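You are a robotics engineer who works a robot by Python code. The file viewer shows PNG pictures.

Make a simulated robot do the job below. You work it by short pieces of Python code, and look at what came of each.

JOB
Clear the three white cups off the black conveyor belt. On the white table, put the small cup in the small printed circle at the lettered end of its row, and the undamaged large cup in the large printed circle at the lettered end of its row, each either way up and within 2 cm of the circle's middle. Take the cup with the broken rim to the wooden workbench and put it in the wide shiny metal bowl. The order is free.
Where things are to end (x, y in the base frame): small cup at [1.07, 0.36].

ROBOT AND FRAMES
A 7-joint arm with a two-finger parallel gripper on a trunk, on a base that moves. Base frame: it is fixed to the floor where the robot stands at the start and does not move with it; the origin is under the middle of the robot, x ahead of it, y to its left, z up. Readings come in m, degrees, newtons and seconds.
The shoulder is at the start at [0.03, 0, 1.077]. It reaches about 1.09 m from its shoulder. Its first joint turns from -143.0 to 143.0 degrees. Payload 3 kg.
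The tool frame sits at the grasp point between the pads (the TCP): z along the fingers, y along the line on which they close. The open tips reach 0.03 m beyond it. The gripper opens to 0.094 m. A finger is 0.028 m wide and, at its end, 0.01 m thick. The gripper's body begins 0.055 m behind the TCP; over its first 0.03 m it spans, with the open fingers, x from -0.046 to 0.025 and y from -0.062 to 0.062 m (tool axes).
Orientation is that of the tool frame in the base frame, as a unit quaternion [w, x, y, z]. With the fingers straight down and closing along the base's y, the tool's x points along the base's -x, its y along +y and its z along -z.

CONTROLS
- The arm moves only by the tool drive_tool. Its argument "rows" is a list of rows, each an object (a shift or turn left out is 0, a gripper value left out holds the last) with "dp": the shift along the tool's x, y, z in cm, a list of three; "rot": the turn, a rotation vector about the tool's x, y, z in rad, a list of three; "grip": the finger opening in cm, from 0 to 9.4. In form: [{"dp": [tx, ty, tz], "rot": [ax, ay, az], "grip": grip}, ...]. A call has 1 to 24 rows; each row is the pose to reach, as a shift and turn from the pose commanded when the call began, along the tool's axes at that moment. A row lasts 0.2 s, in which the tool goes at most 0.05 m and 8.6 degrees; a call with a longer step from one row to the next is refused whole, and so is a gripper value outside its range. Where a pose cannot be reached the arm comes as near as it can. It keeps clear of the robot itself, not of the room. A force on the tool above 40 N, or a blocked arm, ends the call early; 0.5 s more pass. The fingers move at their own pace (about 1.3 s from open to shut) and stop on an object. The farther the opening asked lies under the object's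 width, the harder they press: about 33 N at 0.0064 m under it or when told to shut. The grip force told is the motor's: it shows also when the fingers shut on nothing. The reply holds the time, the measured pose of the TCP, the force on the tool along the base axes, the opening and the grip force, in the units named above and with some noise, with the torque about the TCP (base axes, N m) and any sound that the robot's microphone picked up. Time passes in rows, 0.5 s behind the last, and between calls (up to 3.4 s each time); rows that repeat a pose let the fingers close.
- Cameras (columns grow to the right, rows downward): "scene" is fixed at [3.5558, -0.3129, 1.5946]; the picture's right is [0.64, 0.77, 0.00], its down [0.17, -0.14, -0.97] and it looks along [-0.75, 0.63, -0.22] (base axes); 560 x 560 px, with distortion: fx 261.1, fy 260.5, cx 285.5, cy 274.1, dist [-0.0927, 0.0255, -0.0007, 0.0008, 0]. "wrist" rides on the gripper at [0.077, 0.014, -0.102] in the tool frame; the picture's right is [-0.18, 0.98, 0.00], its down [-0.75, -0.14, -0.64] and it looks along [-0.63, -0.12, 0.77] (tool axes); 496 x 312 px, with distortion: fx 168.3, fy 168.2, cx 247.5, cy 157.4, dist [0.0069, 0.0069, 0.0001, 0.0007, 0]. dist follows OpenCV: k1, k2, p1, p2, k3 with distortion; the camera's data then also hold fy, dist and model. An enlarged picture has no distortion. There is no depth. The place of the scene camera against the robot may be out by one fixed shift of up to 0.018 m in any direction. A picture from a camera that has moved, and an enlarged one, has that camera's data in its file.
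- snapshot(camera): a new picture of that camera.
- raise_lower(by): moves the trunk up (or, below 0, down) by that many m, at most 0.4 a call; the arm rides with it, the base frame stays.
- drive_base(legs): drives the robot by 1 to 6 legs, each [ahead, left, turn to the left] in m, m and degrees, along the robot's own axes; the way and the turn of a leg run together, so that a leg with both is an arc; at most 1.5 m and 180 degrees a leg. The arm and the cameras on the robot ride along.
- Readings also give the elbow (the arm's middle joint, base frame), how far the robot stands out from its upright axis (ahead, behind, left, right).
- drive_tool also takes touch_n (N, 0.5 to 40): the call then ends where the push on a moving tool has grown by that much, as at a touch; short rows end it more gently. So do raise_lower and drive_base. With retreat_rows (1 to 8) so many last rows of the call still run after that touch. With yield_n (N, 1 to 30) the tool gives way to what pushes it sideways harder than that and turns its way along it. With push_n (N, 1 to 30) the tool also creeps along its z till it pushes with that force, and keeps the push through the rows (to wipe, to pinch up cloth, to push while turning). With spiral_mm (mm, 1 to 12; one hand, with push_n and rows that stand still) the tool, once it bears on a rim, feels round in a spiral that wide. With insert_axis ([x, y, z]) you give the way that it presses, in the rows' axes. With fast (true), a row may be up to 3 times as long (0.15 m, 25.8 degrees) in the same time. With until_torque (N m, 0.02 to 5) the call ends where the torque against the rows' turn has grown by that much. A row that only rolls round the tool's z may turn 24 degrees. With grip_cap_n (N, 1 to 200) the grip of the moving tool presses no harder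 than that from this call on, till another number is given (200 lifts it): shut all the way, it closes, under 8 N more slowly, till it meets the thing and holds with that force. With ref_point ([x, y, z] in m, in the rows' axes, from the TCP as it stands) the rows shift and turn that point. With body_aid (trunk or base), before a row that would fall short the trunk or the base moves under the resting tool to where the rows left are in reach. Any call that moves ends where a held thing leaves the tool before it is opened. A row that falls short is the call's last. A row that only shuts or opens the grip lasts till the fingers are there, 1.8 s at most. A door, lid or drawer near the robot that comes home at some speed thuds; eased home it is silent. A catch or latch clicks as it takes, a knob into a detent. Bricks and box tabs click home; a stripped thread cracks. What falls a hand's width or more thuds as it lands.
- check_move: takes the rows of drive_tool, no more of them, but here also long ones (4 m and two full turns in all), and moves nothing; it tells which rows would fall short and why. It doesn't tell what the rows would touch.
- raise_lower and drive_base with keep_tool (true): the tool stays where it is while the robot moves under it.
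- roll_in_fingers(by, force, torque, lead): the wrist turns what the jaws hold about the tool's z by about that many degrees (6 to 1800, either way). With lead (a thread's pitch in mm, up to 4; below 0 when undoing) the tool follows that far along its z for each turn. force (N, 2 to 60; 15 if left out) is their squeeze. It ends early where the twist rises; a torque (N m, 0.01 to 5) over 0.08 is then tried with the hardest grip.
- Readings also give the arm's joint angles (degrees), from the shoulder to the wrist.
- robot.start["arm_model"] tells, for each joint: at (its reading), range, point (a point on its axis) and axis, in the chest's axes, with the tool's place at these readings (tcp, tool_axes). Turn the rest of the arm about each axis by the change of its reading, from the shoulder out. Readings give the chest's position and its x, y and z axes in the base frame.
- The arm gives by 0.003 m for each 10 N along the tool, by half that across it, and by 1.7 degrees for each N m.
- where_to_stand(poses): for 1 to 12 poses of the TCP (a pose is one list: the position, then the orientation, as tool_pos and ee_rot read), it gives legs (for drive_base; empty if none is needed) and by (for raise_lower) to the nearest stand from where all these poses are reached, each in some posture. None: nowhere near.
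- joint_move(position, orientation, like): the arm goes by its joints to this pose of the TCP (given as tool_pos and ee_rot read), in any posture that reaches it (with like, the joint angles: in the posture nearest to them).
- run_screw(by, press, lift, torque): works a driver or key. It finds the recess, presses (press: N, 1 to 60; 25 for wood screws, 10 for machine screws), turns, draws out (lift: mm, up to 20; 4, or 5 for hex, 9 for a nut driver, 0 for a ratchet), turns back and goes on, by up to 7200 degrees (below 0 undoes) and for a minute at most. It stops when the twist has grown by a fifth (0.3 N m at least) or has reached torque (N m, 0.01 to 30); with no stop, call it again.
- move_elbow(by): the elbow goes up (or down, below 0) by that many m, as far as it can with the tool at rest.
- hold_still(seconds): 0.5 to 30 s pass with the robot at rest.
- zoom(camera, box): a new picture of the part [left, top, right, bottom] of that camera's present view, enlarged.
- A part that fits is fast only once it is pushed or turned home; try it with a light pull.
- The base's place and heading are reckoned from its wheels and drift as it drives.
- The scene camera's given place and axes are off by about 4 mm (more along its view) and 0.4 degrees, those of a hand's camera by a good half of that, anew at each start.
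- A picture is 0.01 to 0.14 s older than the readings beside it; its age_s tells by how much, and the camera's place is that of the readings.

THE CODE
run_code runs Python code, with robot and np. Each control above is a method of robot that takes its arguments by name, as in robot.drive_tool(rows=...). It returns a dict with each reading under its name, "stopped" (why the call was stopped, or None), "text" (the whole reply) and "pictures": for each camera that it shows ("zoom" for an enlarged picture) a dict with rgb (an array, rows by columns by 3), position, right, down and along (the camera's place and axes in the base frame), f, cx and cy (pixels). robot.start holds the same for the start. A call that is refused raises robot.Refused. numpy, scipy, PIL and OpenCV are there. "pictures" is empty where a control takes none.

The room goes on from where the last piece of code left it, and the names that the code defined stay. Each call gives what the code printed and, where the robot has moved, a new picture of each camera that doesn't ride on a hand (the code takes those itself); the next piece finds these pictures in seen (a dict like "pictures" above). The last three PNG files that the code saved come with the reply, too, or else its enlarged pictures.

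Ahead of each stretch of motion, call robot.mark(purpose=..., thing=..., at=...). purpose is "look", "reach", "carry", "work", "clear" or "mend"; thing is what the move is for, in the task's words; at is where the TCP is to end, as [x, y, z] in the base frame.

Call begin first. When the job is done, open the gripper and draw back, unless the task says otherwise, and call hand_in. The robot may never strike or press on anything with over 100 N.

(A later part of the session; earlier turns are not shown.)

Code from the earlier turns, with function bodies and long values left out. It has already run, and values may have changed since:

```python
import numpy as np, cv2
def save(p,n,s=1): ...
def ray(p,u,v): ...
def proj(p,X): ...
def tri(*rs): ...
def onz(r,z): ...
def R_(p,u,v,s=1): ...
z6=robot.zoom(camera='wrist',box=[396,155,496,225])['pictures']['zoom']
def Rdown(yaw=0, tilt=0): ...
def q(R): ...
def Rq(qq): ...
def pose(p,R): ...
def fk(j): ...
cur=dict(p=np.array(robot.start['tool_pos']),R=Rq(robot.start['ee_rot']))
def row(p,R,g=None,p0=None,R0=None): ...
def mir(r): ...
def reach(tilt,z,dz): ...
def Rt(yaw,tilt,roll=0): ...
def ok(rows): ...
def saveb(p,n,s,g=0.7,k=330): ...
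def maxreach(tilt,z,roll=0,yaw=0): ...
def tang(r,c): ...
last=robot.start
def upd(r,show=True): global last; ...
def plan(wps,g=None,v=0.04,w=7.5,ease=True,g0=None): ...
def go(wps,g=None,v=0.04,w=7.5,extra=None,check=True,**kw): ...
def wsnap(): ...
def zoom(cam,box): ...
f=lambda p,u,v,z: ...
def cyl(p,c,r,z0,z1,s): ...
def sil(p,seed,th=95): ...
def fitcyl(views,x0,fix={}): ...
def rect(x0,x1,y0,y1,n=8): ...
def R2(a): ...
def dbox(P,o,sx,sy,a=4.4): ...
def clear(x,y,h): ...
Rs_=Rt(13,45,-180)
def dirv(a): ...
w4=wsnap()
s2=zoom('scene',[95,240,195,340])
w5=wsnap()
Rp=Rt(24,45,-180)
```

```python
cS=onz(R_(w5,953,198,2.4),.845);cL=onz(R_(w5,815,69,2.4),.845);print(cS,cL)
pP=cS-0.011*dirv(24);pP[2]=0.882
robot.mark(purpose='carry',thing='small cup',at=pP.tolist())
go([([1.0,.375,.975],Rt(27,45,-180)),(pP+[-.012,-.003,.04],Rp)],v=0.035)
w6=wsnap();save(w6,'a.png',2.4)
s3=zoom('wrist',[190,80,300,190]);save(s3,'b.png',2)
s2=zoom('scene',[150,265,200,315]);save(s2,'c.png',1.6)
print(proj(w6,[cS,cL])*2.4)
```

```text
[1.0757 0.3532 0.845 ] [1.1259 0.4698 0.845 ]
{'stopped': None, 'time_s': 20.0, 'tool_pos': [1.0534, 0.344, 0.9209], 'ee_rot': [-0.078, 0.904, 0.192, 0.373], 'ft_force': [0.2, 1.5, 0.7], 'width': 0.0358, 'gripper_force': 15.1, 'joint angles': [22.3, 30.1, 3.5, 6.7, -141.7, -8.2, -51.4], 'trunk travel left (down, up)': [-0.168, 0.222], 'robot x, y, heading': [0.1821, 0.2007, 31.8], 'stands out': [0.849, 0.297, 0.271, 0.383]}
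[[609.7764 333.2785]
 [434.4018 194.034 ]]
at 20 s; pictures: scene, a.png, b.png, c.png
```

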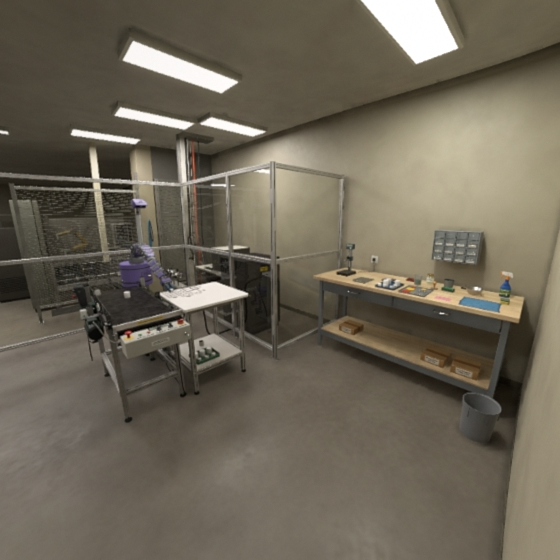

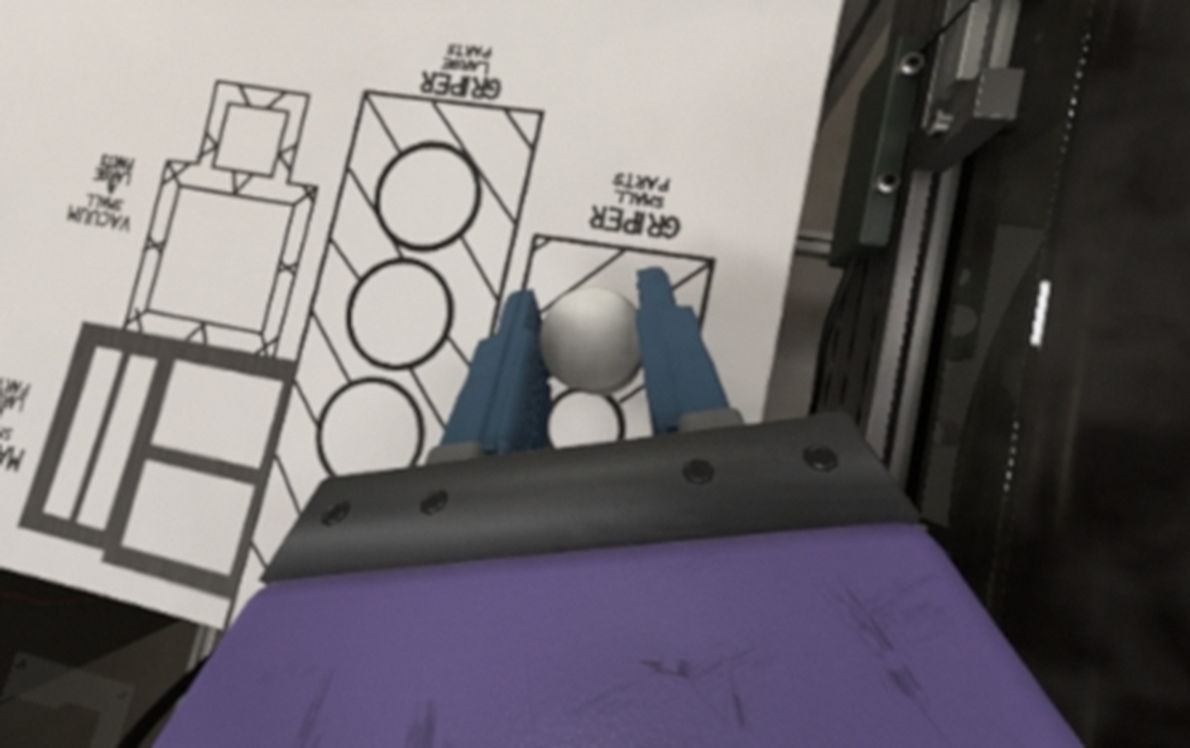

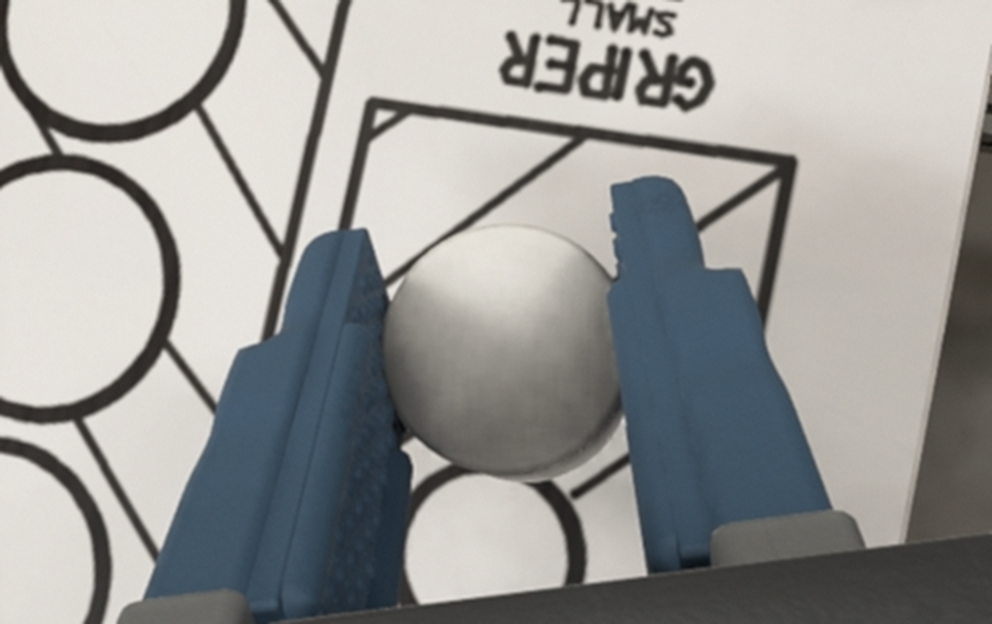

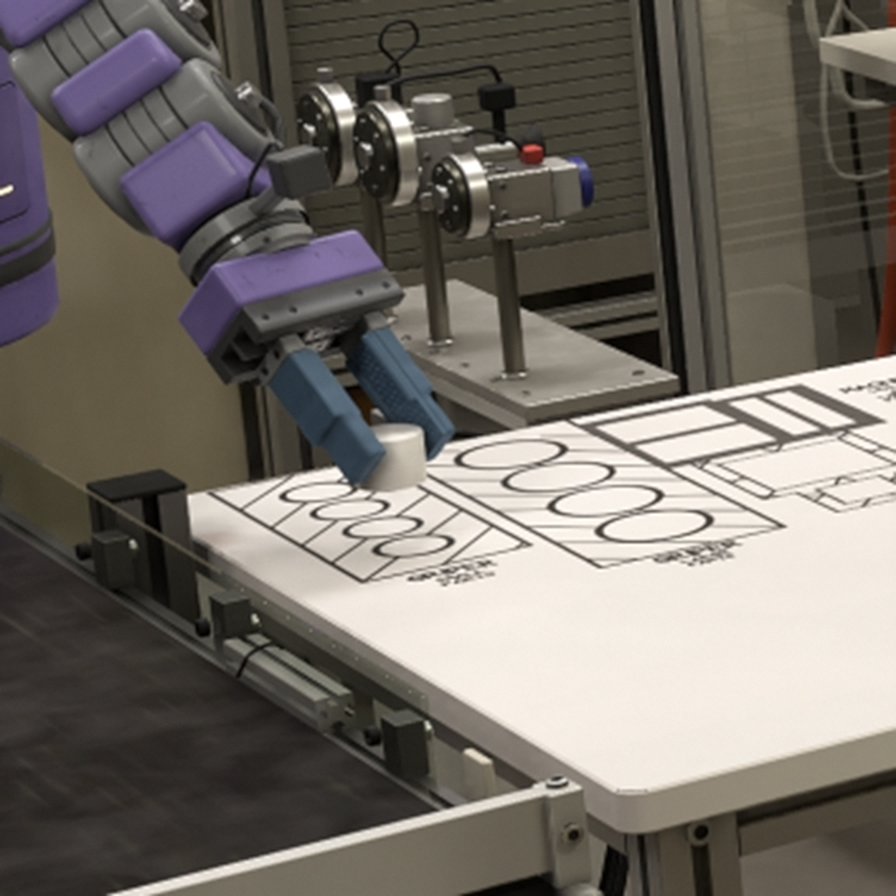

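```python
prs=[((815,69),(428,196)),((776,157),(400,313)),((1063,151),(714,260)),((904,114),(535,235)),((930,13),(543,112))]
for a,b in prs: print(tri(R_(w5,*a,2.4),R_(w6,*b,2.4)),onz(R_(w5,*a,2.4),.845),onz(R_(w6,*b,2.4),.845))
top=onz(R_(s3,509,350,2),cur['p'][2]-0.011);print('cup top',top,top-cur['p'])
```

```text
(array([1.1221, 0.4699, 0.8497]), [0.00044567798458315373, 0.0004456779845829826]) [1.1259 0.4698 0.845 ] [1.1243 0.4737 0.845 ]
(array([1.0564, 0.4651, 0.8499]), [0.0004234827059515398, 0.00042348270595148155]) [1.0594 0.4649 0.845 ] [1.057  0.4689 0.845 ]
(array([1.124, 0.313, 0.847]), [0.0004419399797855498, 0.0004419399797853858]) [1.1256 0.3117 0.845 ] [1.1252 0.3132 0.845 ]
(array([1.1148, 0.4051, 0.8482]), [0.000984107730393445, 0.0009841077303935212]) [1.1167 0.404  0.845 ] [1.1168 0.4072 0.845 ]
(array([1.1811, 0.421 , 0.8485]), [0.000265655887715288, 0.0002656558877152365]) [1.1848 0.4204 0.845 ] [1.1838 0.4229 0.845 ]
cup top [1.0616 0.349  0.9099] [ 0.0082  0.005  -0.011 ]
at 20 s; pictures: none, as the robot has not moved
```

```python
robot.mark(purpose='carry',thing='small cup',at=[1.066,0.350,0.882])
go([([1.066,0.350,0.897],Rp),([1.066,0.350,0.878],Rp)],v=0.005,touch_n=3)
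w7=wsnap();save(w7,'a.png',2.4)
s2=zoom('scene',[150,270,195,315]);save(s2,'c.png',1.6)
print(last['text'])
```

```text
{'stopped': "stopped in row 11: the force on the tool changed by as much as was asked; the commanded pose now lies on the row's line, as far along as the tool got", 'time_s': 22.7, 'tool_pos': [1.0652, 0.3501, 0.8857], 'ee_rot': [-0.08, 0.904, 0.19, 0.376], 'ft_force': [-0.2, -0.3, 1.6], 'width': 0.0358, 'gripper_force': 14.8, 'joint angles': [19.3, 33.9, 5.2, 2.2, -145.4, -10.2, -44.7], 'trunk travel left (down, up)': [-0.168, 0.222], 'robot x, y, heading': [0.182, 0.2007, 31.8], 'stands out': [0.863, 0.297, 0.271, 0.385]}
time_s: 22.7
tool_pos: [1.0652, 0.3501, 0.8857]
ee_rot: [-0.08, 0.904, 0.19, 0.376]
ft_force: [-0.2, -0.3, 1.6]
wrist_torque: [0.0, -0.01, 0.0]
width: 0.0358
gripper_force: 14.8
joint angles: [19.3, 33.9, 5.2, 2.2, -145.4, -10.2, -44.7]
elbow: [0.7041, 0.2691, 1.1452]
joints allow a turn about the tool's z of: [210.0, -140.0]
trunk travel left (down, up): [-0.168, 0.222]
robot x, y, heading: [0.182, 0.2007, 31.8]
stands out: [0.863, 0.297, 0.271, 0.385]
chest position: [0.1871, 0.2013, 1.1596]
chest axes: [[0.8503, 0.5263, -0.0031], [-0.5263, 0.8503, 0.0012], [0.0033, 0.0006, 1.0]]
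stopped in row 11: the force on the tool changed by as much as was asked; the commanded pose now lies on the row's line, as far along as the tool got
at 23 s; pictures: scene, a.png, c.png
```

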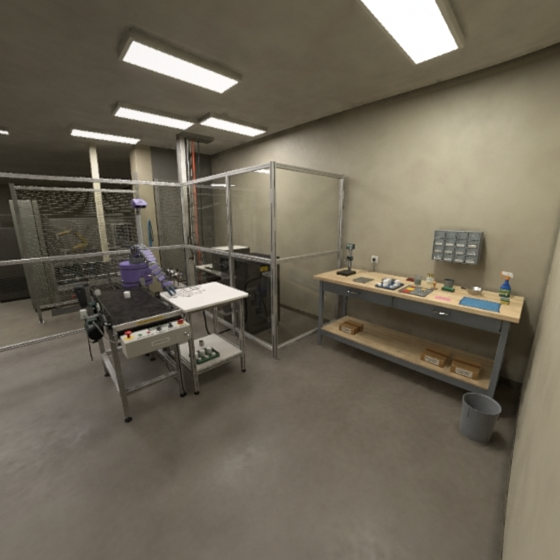

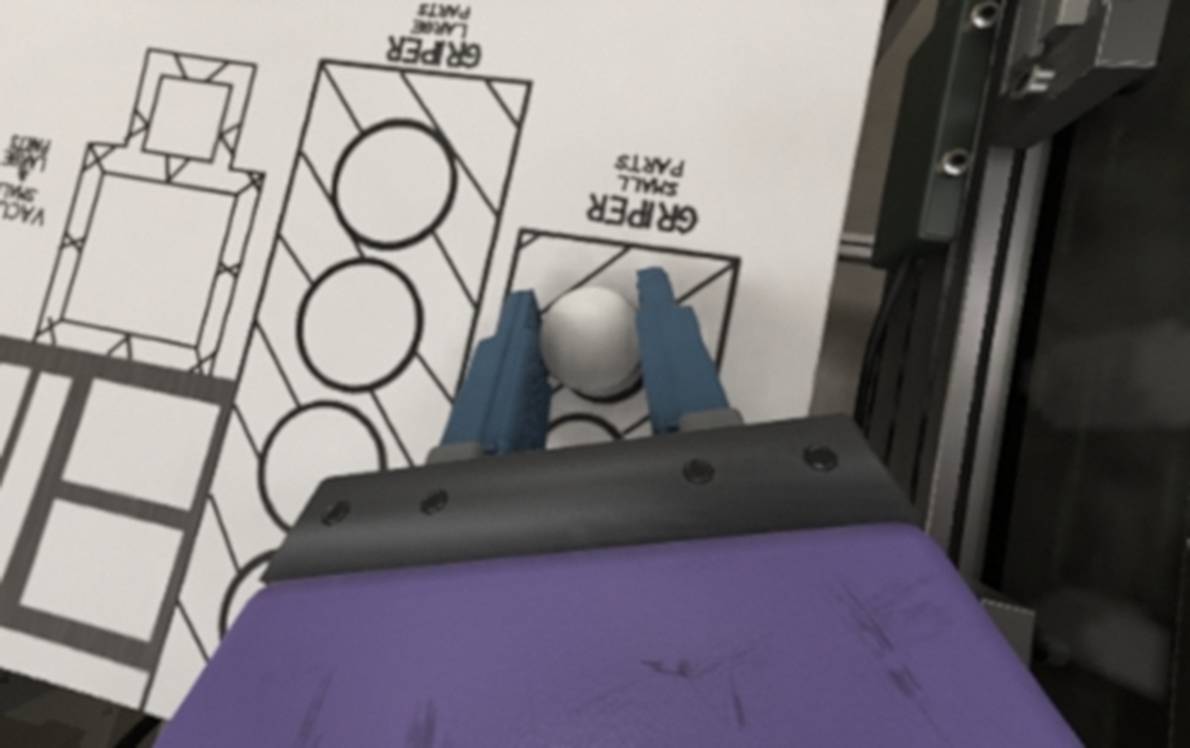

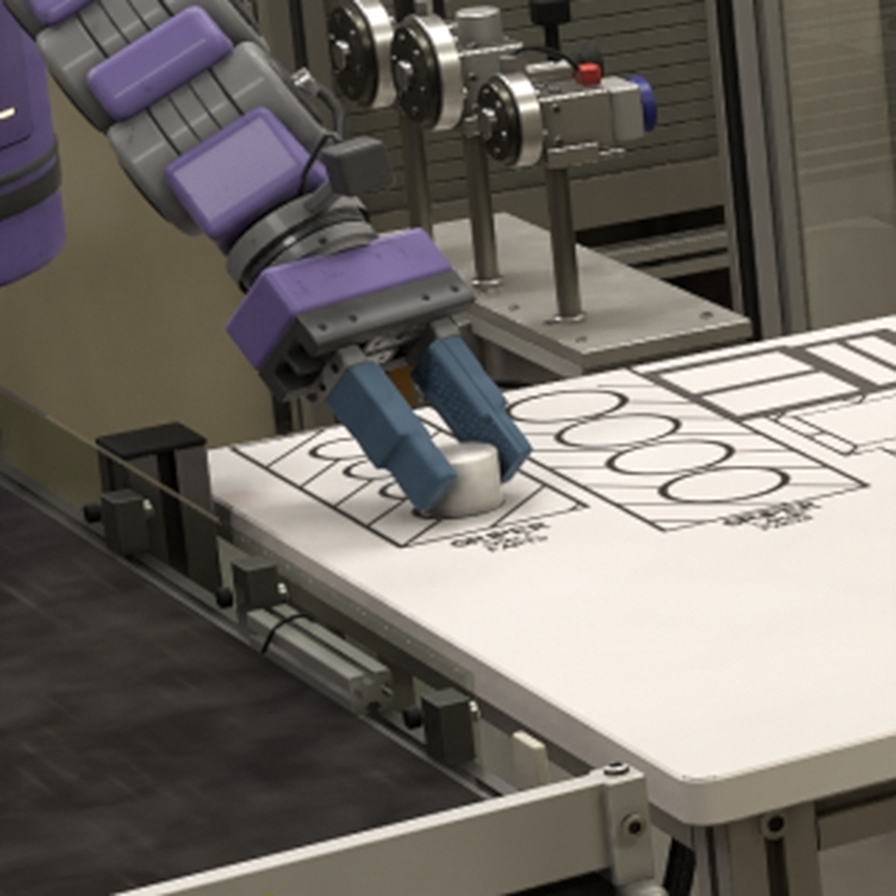

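```python
cL=onz(R_(w7,395,183,2.4),.848);print(cL)
for tilt in (58,62,66):
  for dz in (0.08,0.12,0.16):
    o=[]
    for off in (0.02,0.015,0.01,0.005,0.0):
        R=Rt(17,tilt,-180);p=cL-off*dirv(17);p[2]=0.886+dz
        o.append(ok([row([1.0,.38,1.05],R),row(p+[-.004,0,.03],R),row(p-[0,0,.005],R)]))
    print(tilt,dz,o)
for yaw in (-16,-8,0,8):
    RL=Rt(yaw,65,-180);pL=np.array([0.846,0.002,0.881])-0.014*dirv(yaw)
    print(yaw,robot.check_move(rows=plan([(cur['p']+[-.035,-.012,.06],Rp),([.90,.2,1.0],Rt(10,55,-180)),(pL+[-.04,0,.065],RL),(pL,RL)]))['text'])
```

```text
[1.1224 0.4703 0.848 ]
58 0.08 [False, False, False, False, False]
58 0.12 [False, False, False, False, False]
58 0.16 [False, False, False, False, False]
62 0.08 [False, False, False, False, False]
62 0.12 [True, False, False, False, False]
62 0.16 [True, True, False, False, False]
66 0.08 [True, False, False, False, False]
66 0.12 [True, True, True, False, False]
66 0.16 [True, True, True, True, False]
-16 every row is in reach
-8 every row is in reach
0 every row is in reach
8 every row is in reach
at 23 s; pictures: scene
```

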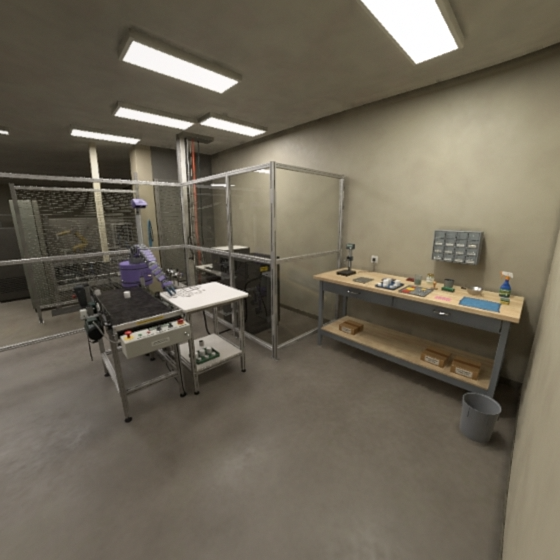

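```python
robot.mark(purpose='clear',thing='small cup',at=(cur['p']+[-.035,-.012,.06]).tolist())
rows=[dict(grip=6.5)]+plan([(cur['p']+[-.035,-.012,.06],Rp)],g=6.5,v=0.03)
upd(robot.drive_tool(rows=rows))
w8=wsnap();save(w8,'a.png',2)
RL=Rt(-8,66,-180);pL=np.array([0.846,0.002,0.882])-0.015*dirv(-8)
robot.mark(purpose='reach',thing='undamaged large cup',at=pL.tolist())
go([([.91,.2,1.0],Rt(10,55,-180)),(pL+[-.035,0.005,.06],RL)],g=8.2)
w9=wsnap();save(w9,'b.png',2)
u,v=proj(w9,[0.846,0,0.87])[0];l1=zoom('wrist',[u-60,v-45,u+60,v+45])
s2=zoom('scene',[95,245,195,345]);save(s2,'c.png',1.8)
for zb in (.840,.843,.846): print(fitcyl([(l1,sil(l1,(248,156),110))],[.846,0,.026,zb,.895],{3:zb}))
```

```text
{'stopped': None, 'time_s': 25.4, 'tool_pos': [1.0292, 0.3396, 0.9457], 'ee_rot': [-0.08, 0.903, 0.195, 0.373], 'ft_force': [-0.2, -0.7, 0.1], 'width': 0.0646, 'gripper_force': 0.1, 'joint angles': [26.9, 27.0, 0.5, 11.0, -129.2, -6.1, -64.2], 'trunk travel left (down, up)': [-0.168, 0.222], 'robot x, y, heading': [0.1821, 0.2007, 31.8], 'stands out': [0.828, 0.297, 0.271, 0.374]}
{'stopped': None, 'time_s': 30.2, 'tool_pos': [0.7958, 0.0097, 0.9443], 'ee_rot': [0.037, 0.836, -0.06, 0.544], 'ft_force': [-1.1, 0.3, 0.1], 'width': 0.0813, 'gripper_force': 0.0, 'joint angles': [69.0, 20.0, -28.6, 30.8, 10.2, -24.7, -149.7], 'trunk travel left (down, up)': [-0.168, 0.222], 'robot x, y, heading': [0.1821, 0.2007, 31.8], 'stands out': [0.478, 0.298, 0.271, 0.545]}
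(array([ 0.8567, -0.0081,  0.0301,  0.84  ,  0.8735]), np.float64(0.25424090001543265))
(array([ 0.855 , -0.0079,  0.0296,  0.843 ,  0.876 ]), np.float64(0.25250657606846794))
(array([ 0.8532, -0.0078,  0.0292,  0.846 ,  0.8785]), np.float64(0.25074640856483554))
at 30 s; pictures: scene, a.png, b.png, c.png
```

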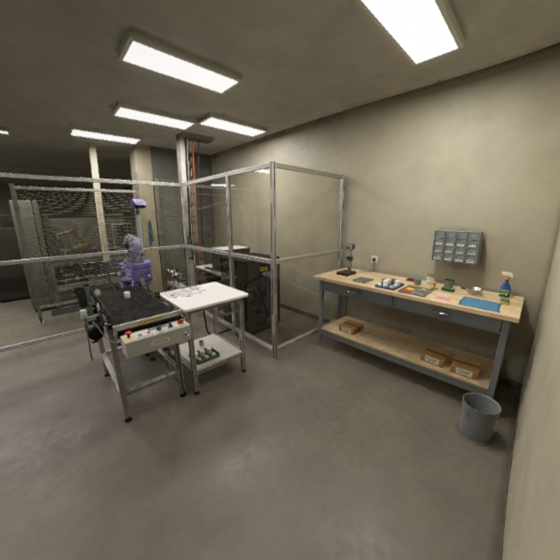

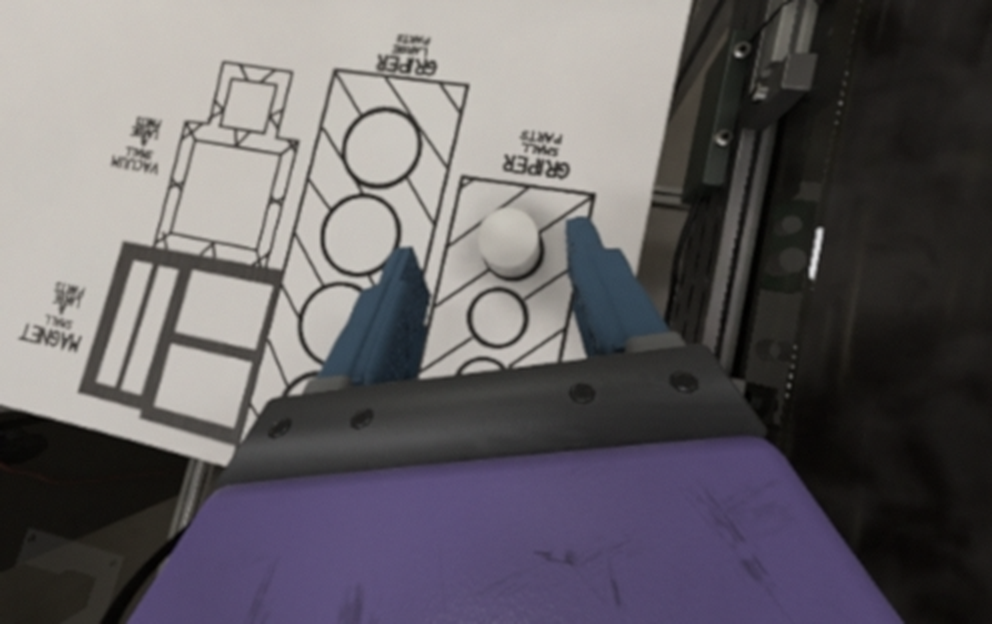

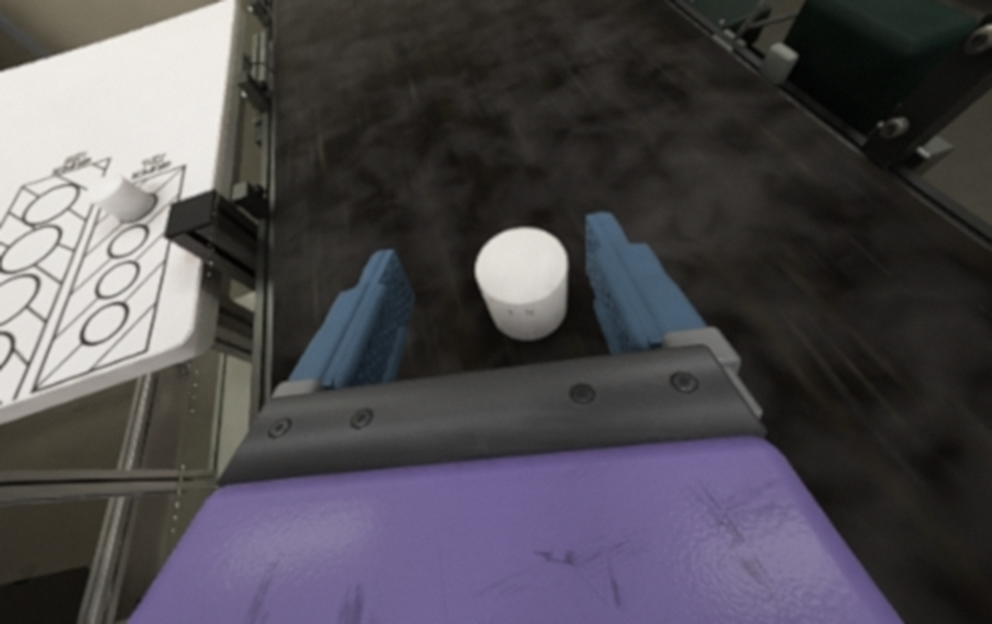

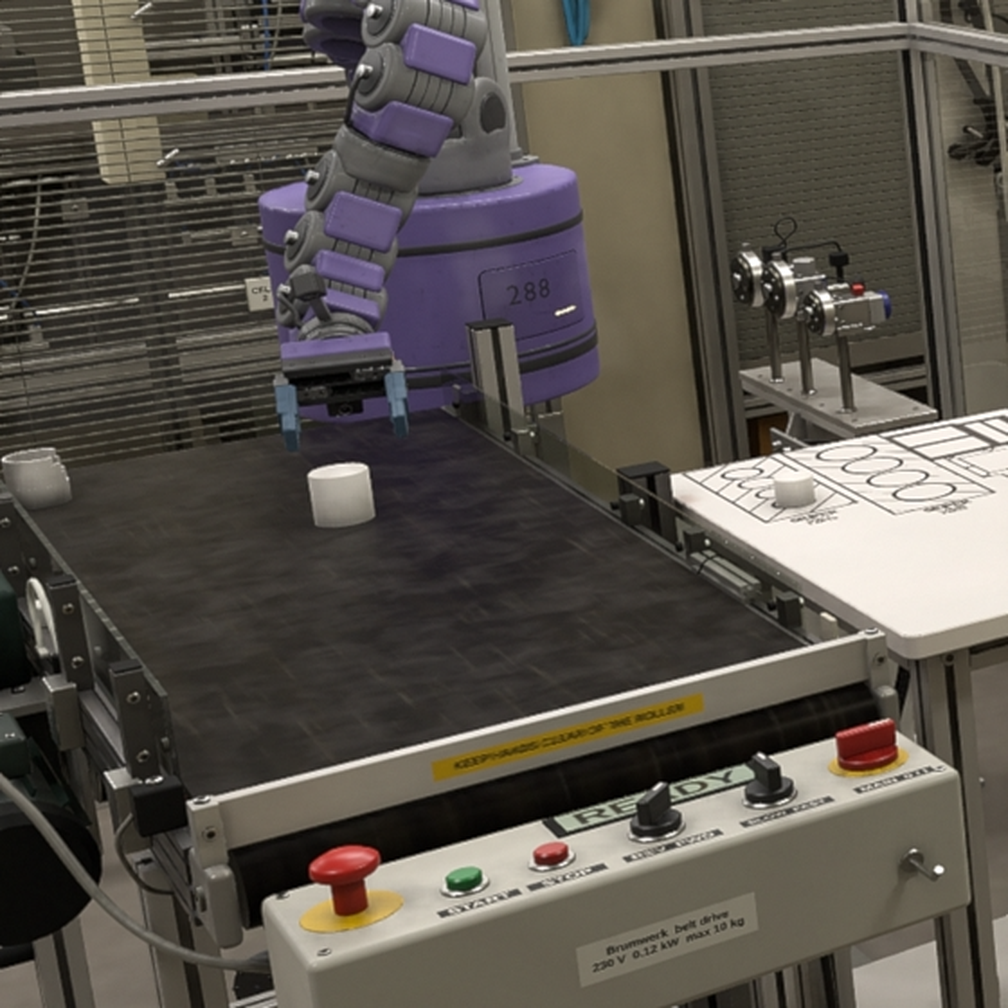

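```python
for th in (50,65,80):
    try: print(th,fitcyl([(l1,sil(l1,(248,156),th))],[.846,0,.026,.843,.895],{3:.843}))
    except Exception as e: print(e)
print(fitcyl([(w9,sil(w9,(260,135),100))],[.846,0,.026,.843,.895],{3:.843}))
print(onz(R_(w9,521.5,266,2),.895))
save(l1,'a.png',2)
```

```text
50 (array([ 0.8429, -0.0068,  0.0267,  0.843 ,  0.8943]), np.float64(0.029229042815944448))
65 (array([ 0.843 , -0.0068,  0.0266,  0.843 ,  0.8941]), np.float64(0.02877546830754832))
80 (array([ 0.8433, -0.0068,  0.0266,  0.843 ,  0.8938]), np.float64(0.05069417362929413))
(array([ 0.8507, -0.0073,  0.0286,  0.843 ,  0.8842]), np.float64(0.1341661103344174))
[ 0.8413 -0.007   0.895 ]
at 30 s; pictures: a.png
```

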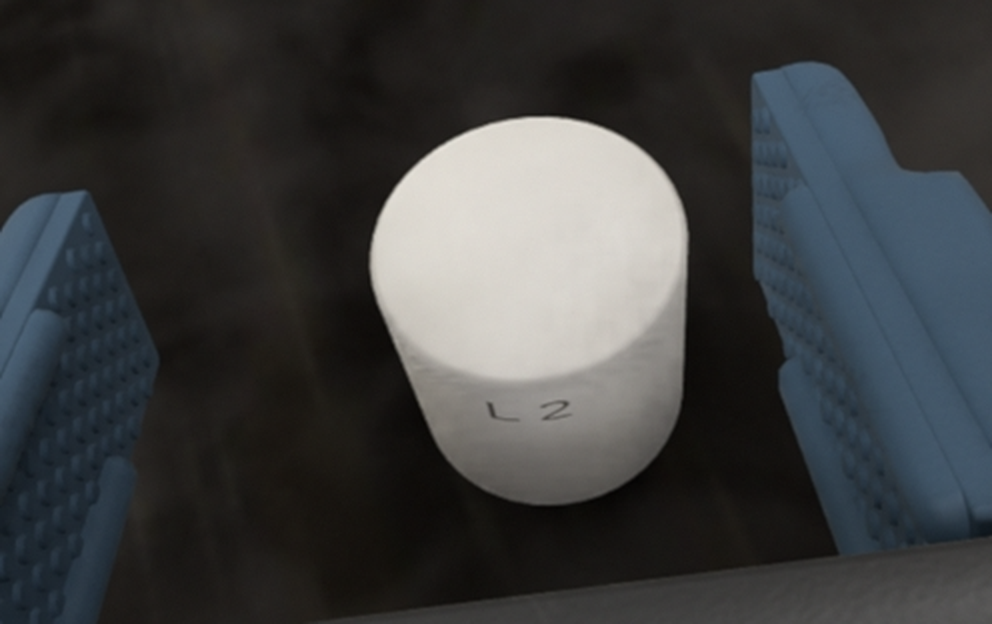

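```python
pL=np.array([0.843,-0.0065,0.882])-0.015*dirv(-8)
robot.mark(purpose='reach',thing='undamaged large cup',at=pL.tolist())
go([(pL,RL)],g=8.2,v=0.02,extra=[8.2,0,0])
gL=(cur['p'].copy(),cur['R'])
w10=wsnap();save(w10,'a.png',2)
s2=zoom('scene',[105,272,150,317]);save(s2,'b.png',1.6)
RL2=Rt(15,66,-180);pQ=cL-0.015*dirv(15);pQ[2]=0.887
print(pQ,robot.check_move(rows=plan([(cur['p']+[.01,.005,.08],RL),([.98,.24,1.06],Rt(5,66,-180)),(pQ+[-.014,-.004,.19],RL2)]))['text'])
```

```text
{'stopped': None, 'time_s': 33.5, 'tool_pos': [0.8292, -0.0038, 0.8814], 'ee_rot': [0.039, 0.835, -0.059, 0.546], 'ft_force': [0.1, 1.0, 3.6], 'width': 0.0521, 'gripper_force': 12.3, 'joint angles': [81.5, 24.2, -29.8, 25.3, 9.8, -21.7, -163.7], 'trunk travel left (down, up)': [-0.168, 0.222], 'robot x, y, heading': [0.1821, 0.2007, 31.8], 'stands out': [0.489, 0.298, 0.271, 0.562]}
[1.1079 0.4665 0.887 ] would fall short: row 13, 14, 15, 16, 17 (row 13: joint 7 at its end (1 is at the shoulder); short by 0.01 m and 0.0 degrees; another posture of the arm reaches the last pose; with body_aid the robot looks for a place from which the rows are in reach)
at 34 s; pictures: scene, a.png, b.png
```

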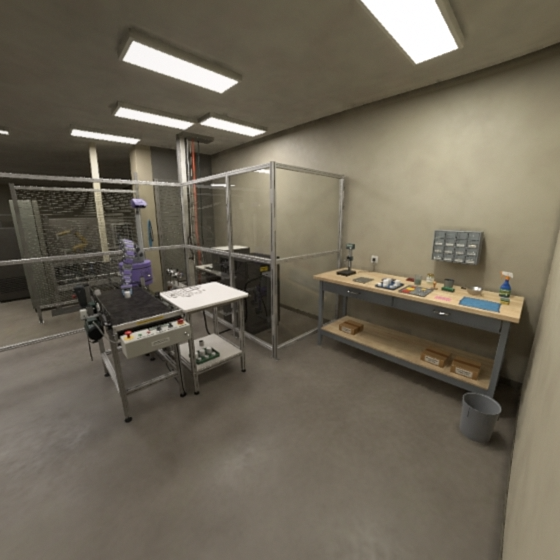

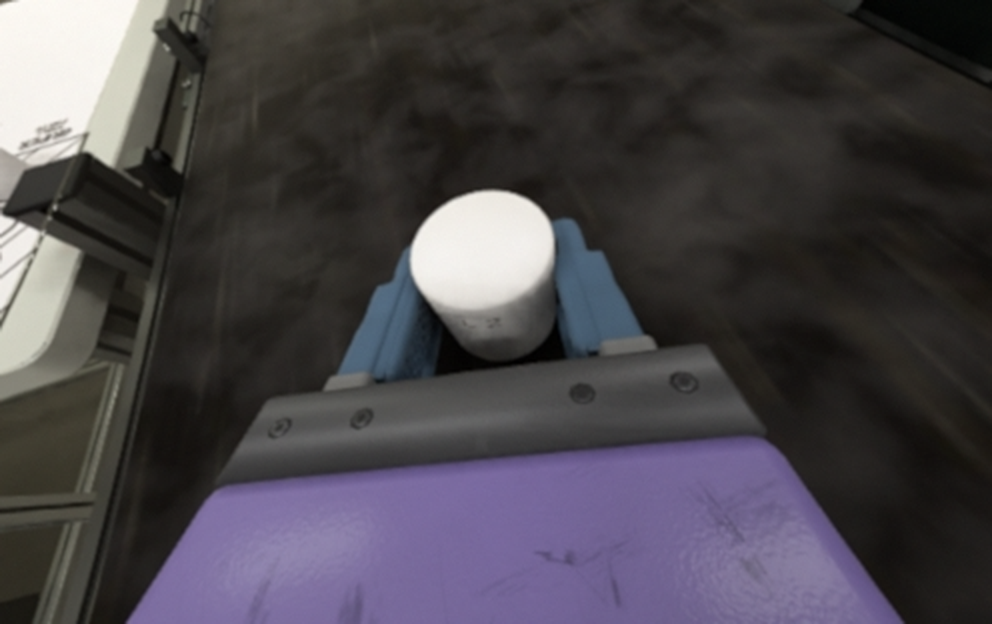

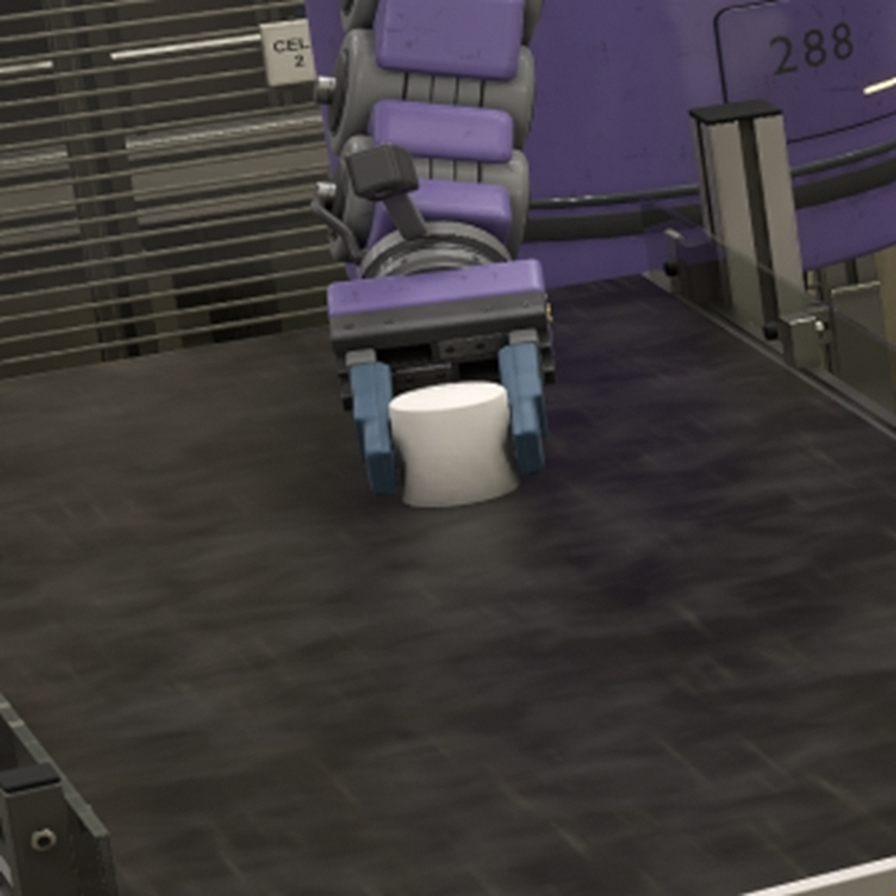

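```python
for ym,ym2,yf in ((15,22,18),(20,26,18),(25,28,18),(20,26,20),(20,26,22),(25,30,16)):
    RL2=Rt(yf,66,-180);pQ=cL-0.014*dirv(yf);pQ[2]=0.887
    wp=[(cur['p']+[.01,.005,.08],Rt(-4,66,-180)),([.98,.24,1.05],Rt(ym,66,-180)),([1.06,.40,1.075],Rt(ym2,66,-180)),(pQ+[-.010,-.003,.19],RL2)]
    rows=plan(wp)
    print(ym,ym2,yf,len(rows),robot.check_move(rows=rows+[row(pQ+[0,0,.165],RL2),row(pQ+[0,0,.145],RL2)])['text'])
```

```text
15 22 18 17 every row is in reach
20 26 18 17 every row is in reach
25 28 18 17 every row is in reach
20 26 20 17 every row is in reach
20 26 22 17 every row is in reach
25 30 16 17 every row is in reach
at 34 s; pictures: scene
```

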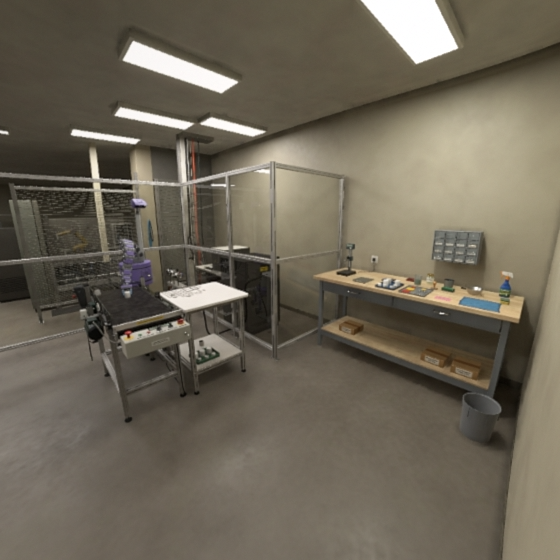

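```python
RL2=Rt(18,66,-180);pQ=cL-0.014*dirv(18);pQ[2]=0.887
robot.mark(purpose='carry',thing='undamaged large cup',at=pQ.tolist())
go([(cur['p']+[.01,.005,.08],Rt(-4,66,-180)),([.98,.24,1.05],Rt(18,66,-180)),([1.06,.40,1.075],Rt(23,66,-180)),(pQ+[-.010,-.003,.19],RL2)])
print(last['elbow'],last['chest position'])
w11=wsnap();save(w11,'a.png',2)
s2=zoom('scene',[105,220,205,320]);save(s2,'b.png',1.8)
```

```text
{'stopped': None, 'time_s': 38.3, 'tool_pos': [1.1008, 0.4634, 1.071], 'ee_rot': [-0.086, 0.831, 0.129, 0.534], 'ft_force': [0.0, 0.3, -0.4], 'width': 0.052, 'gripper_force': 15.6, 'joint angles': [3.8, 29.2, 9.3, 4.7, -137.1, -3.8, -46.4], 'trunk travel left (down, up)': [-0.168, 0.222], 'robot x, y, heading': [0.1821, 0.2006, 31.8], 'stands out': [0.958, 0.297, 0.271, 0.302]}
[0.6847, 0.3559, 1.2417] [0.1882, 0.2018, 1.159]
at 38 s; pictures: scene, a.png, b.png
```

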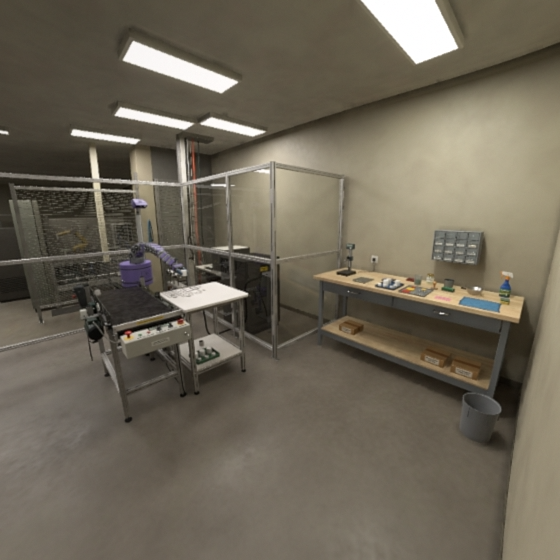

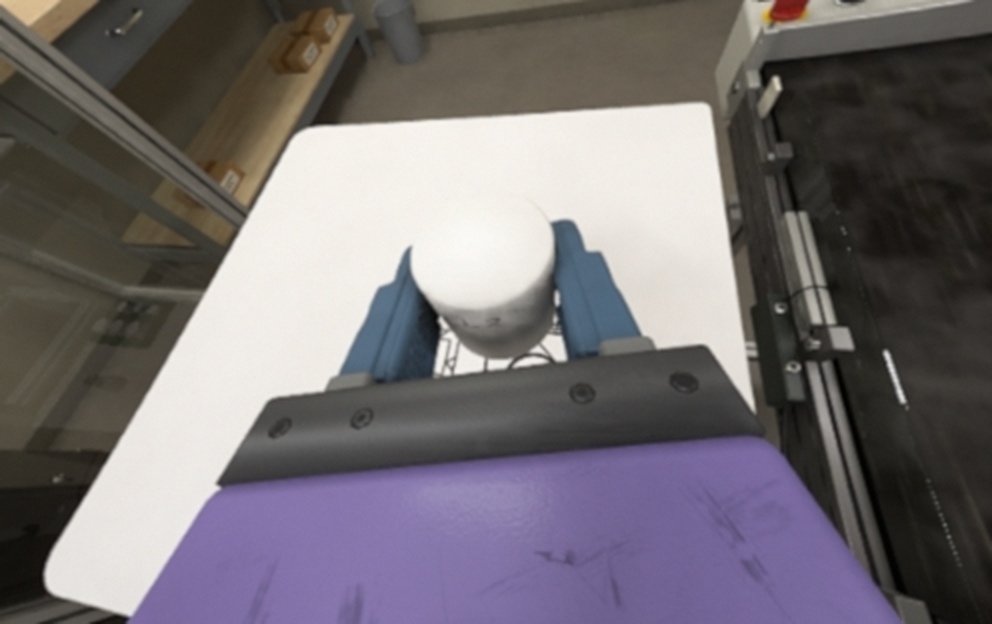

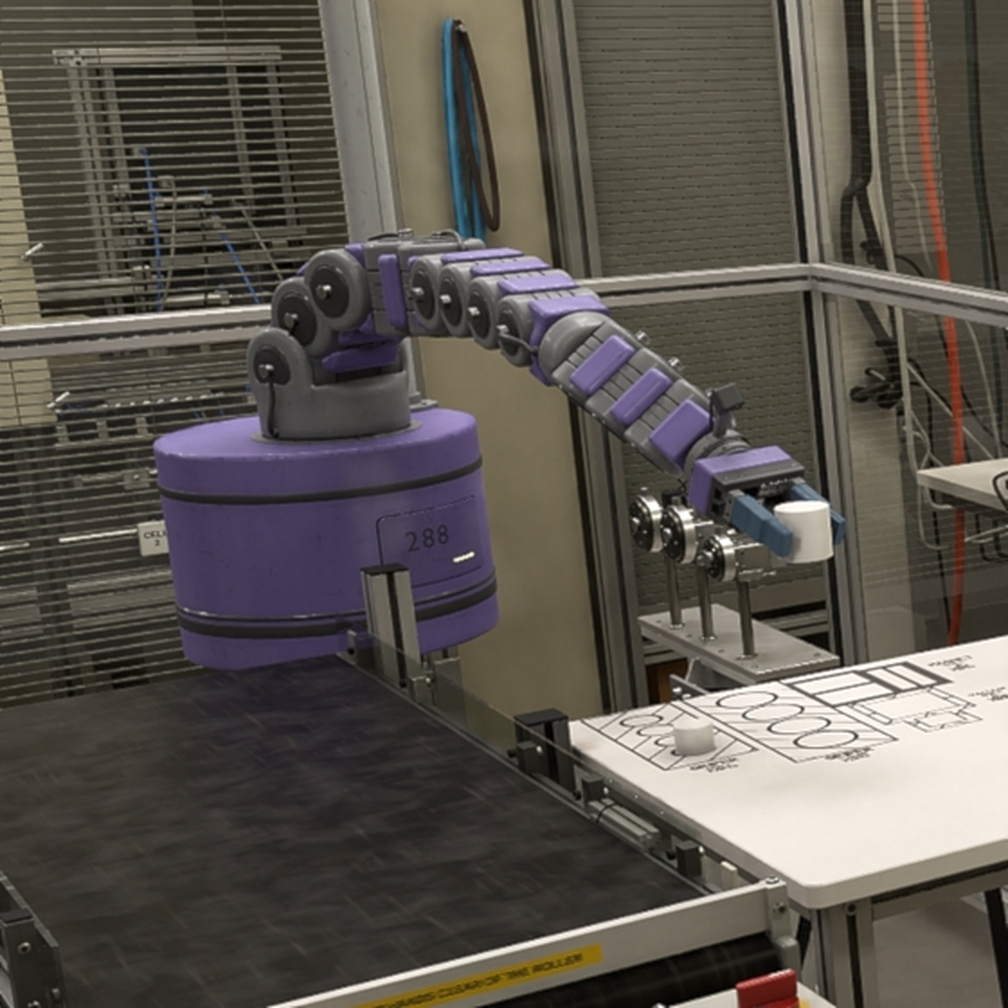

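```python
upd(robot.raise_lower(by=-0.14))
print(last['elbow'],last['chest position'])
w12=wsnap();save(w12,'a.png',2.4)
s2=zoom('scene',[125,250,205,330]);save(s2,'b.png',1.8)
print(proj(w12,[[1.1811,.421,.848],[1.124,.313,.848],cL])*2.4)
print(robot.check_move(rows=plan([(pQ+[0,0,.015],RL2),(pQ-[0,0,.006],RL2)],v=0.005))['text'])
```

```text
{'stopped': None, 'time_s': 40.6, 'tool_pos': [1.1001, 0.4632, 0.9312], 'ee_rot': [-0.086, 0.831, 0.129, 0.534], 'ft_force': [0.2, -0.2, 0.1], 'width': 0.052, 'gripper_force': 15.8, 'joint angles': [4.5, 29.1, 8.9, 4.7, -137.7, -3.7, -45.7], 'trunk travel left (down, up)': [-0.028, 0.362], 'robot x, y, heading': [0.1821, 0.2007, 31.8], 'stands out': [0.958, 0.297, 0.271, 0.302]}
[0.6819, 0.3578, 1.102] [0.188, 0.2016, 1.0195]
[[728.9609 310.2807]
 [982.6791 446.8174]
 [619.3378 394.6341]]
every row is in reach
at 41 s; pictures: scene, a.png, b.png
```

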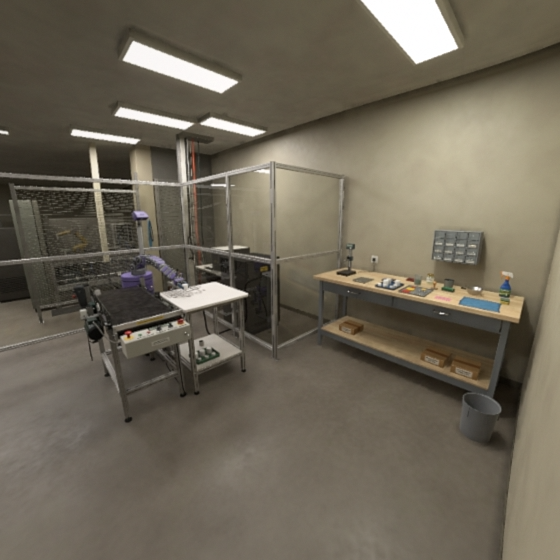

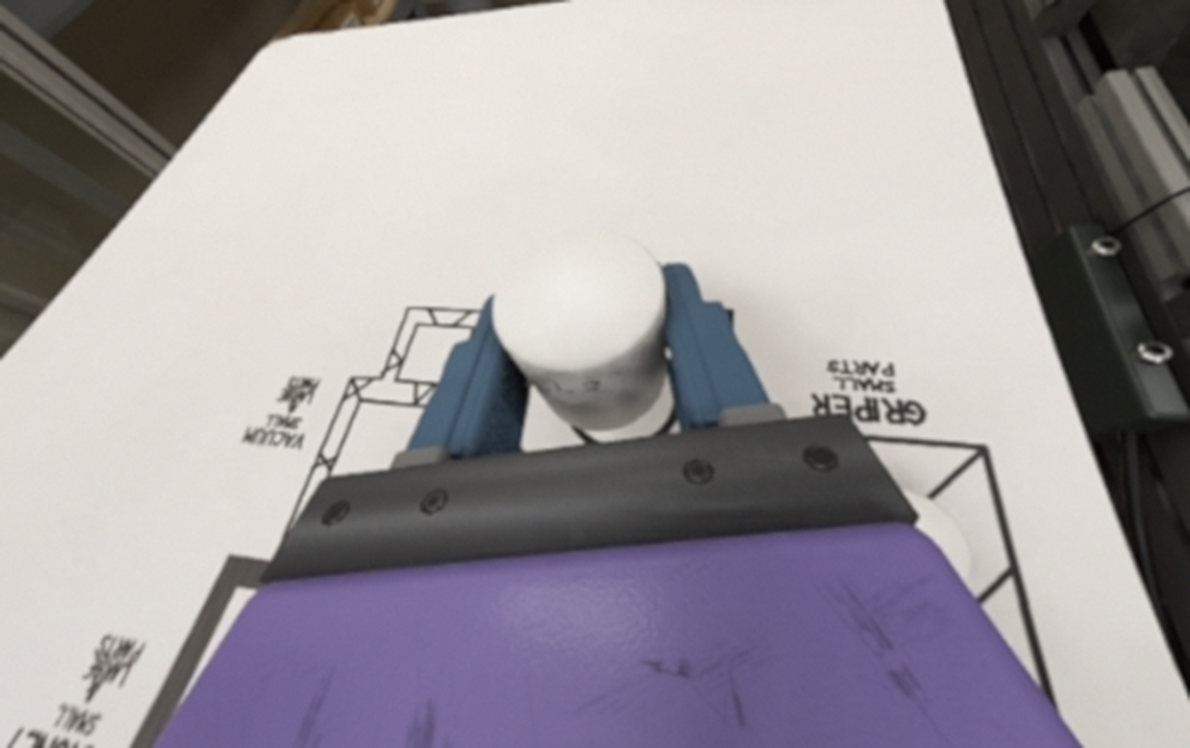

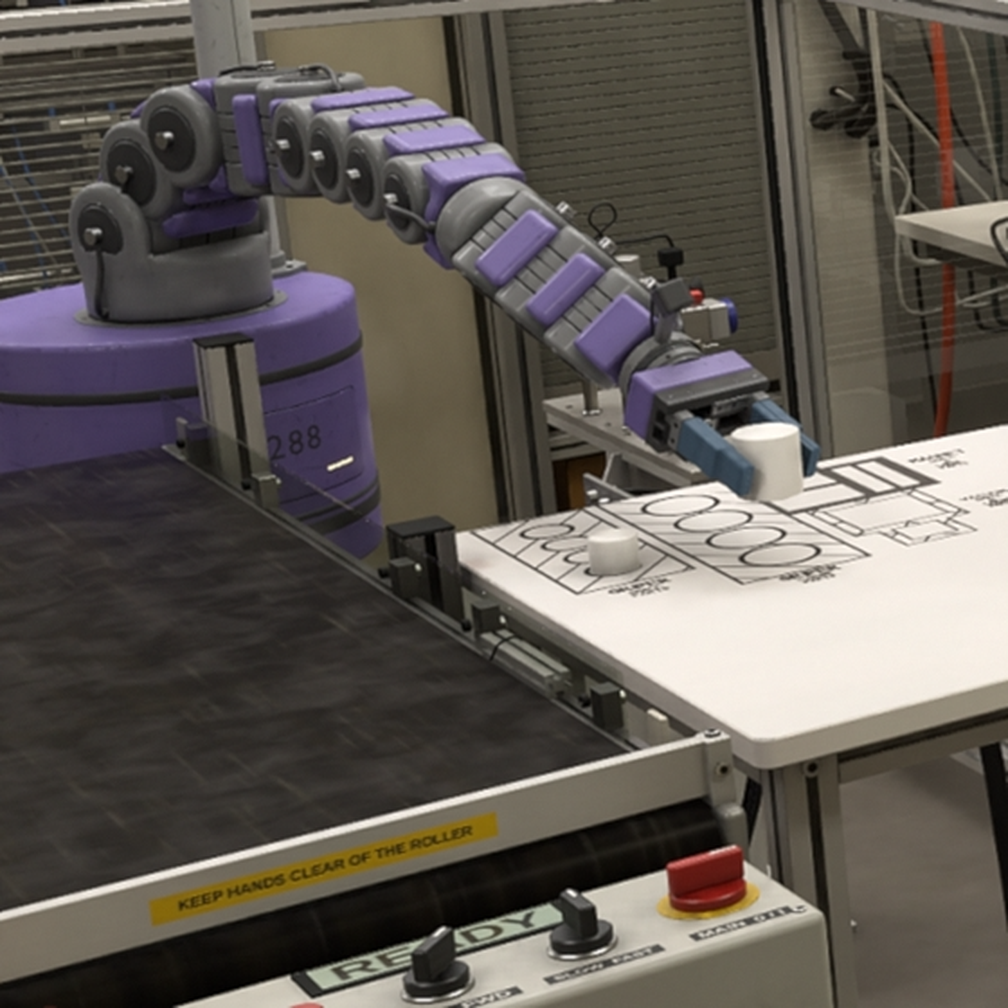

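```python
go([(pQ+[0,0,.015],RL2),(pQ-[0,0,.010],RL2)],v=0.005,touch_n=3)
w13=wsnap();save(w13,'a.png',2.4)
s2=zoom('scene',[155,270,200,315]);save(s2,'b.png',1.8)
```

```text
{'stopped': "stopped in row 13: the force on the tool changed by as much as was asked; the commanded pose now lies on the row's line, as far along as the tool got", 'time_s': 43.8, 'tool_pos': [1.1093, 0.4651, 0.8808], 'ee_rot': [-0.085, 0.828, 0.133, 0.538], 'ft_force': [-0.8, -0.5, 1.2], 'width': 0.0519, 'gripper_force': 15.5, 'joint angles': [6.4, 32.9, 7.5, 1.3, -141.9, -4.3, -38.6], 'trunk travel left (down, up)': [-0.028, 0.362], 'robot x, y, heading': [0.182, 0.2007, 31.8], 'stands out': [0.967, 0.297, 0.271, 0.305]}
at 44 s; pictures: scene, a.png, b.png
```

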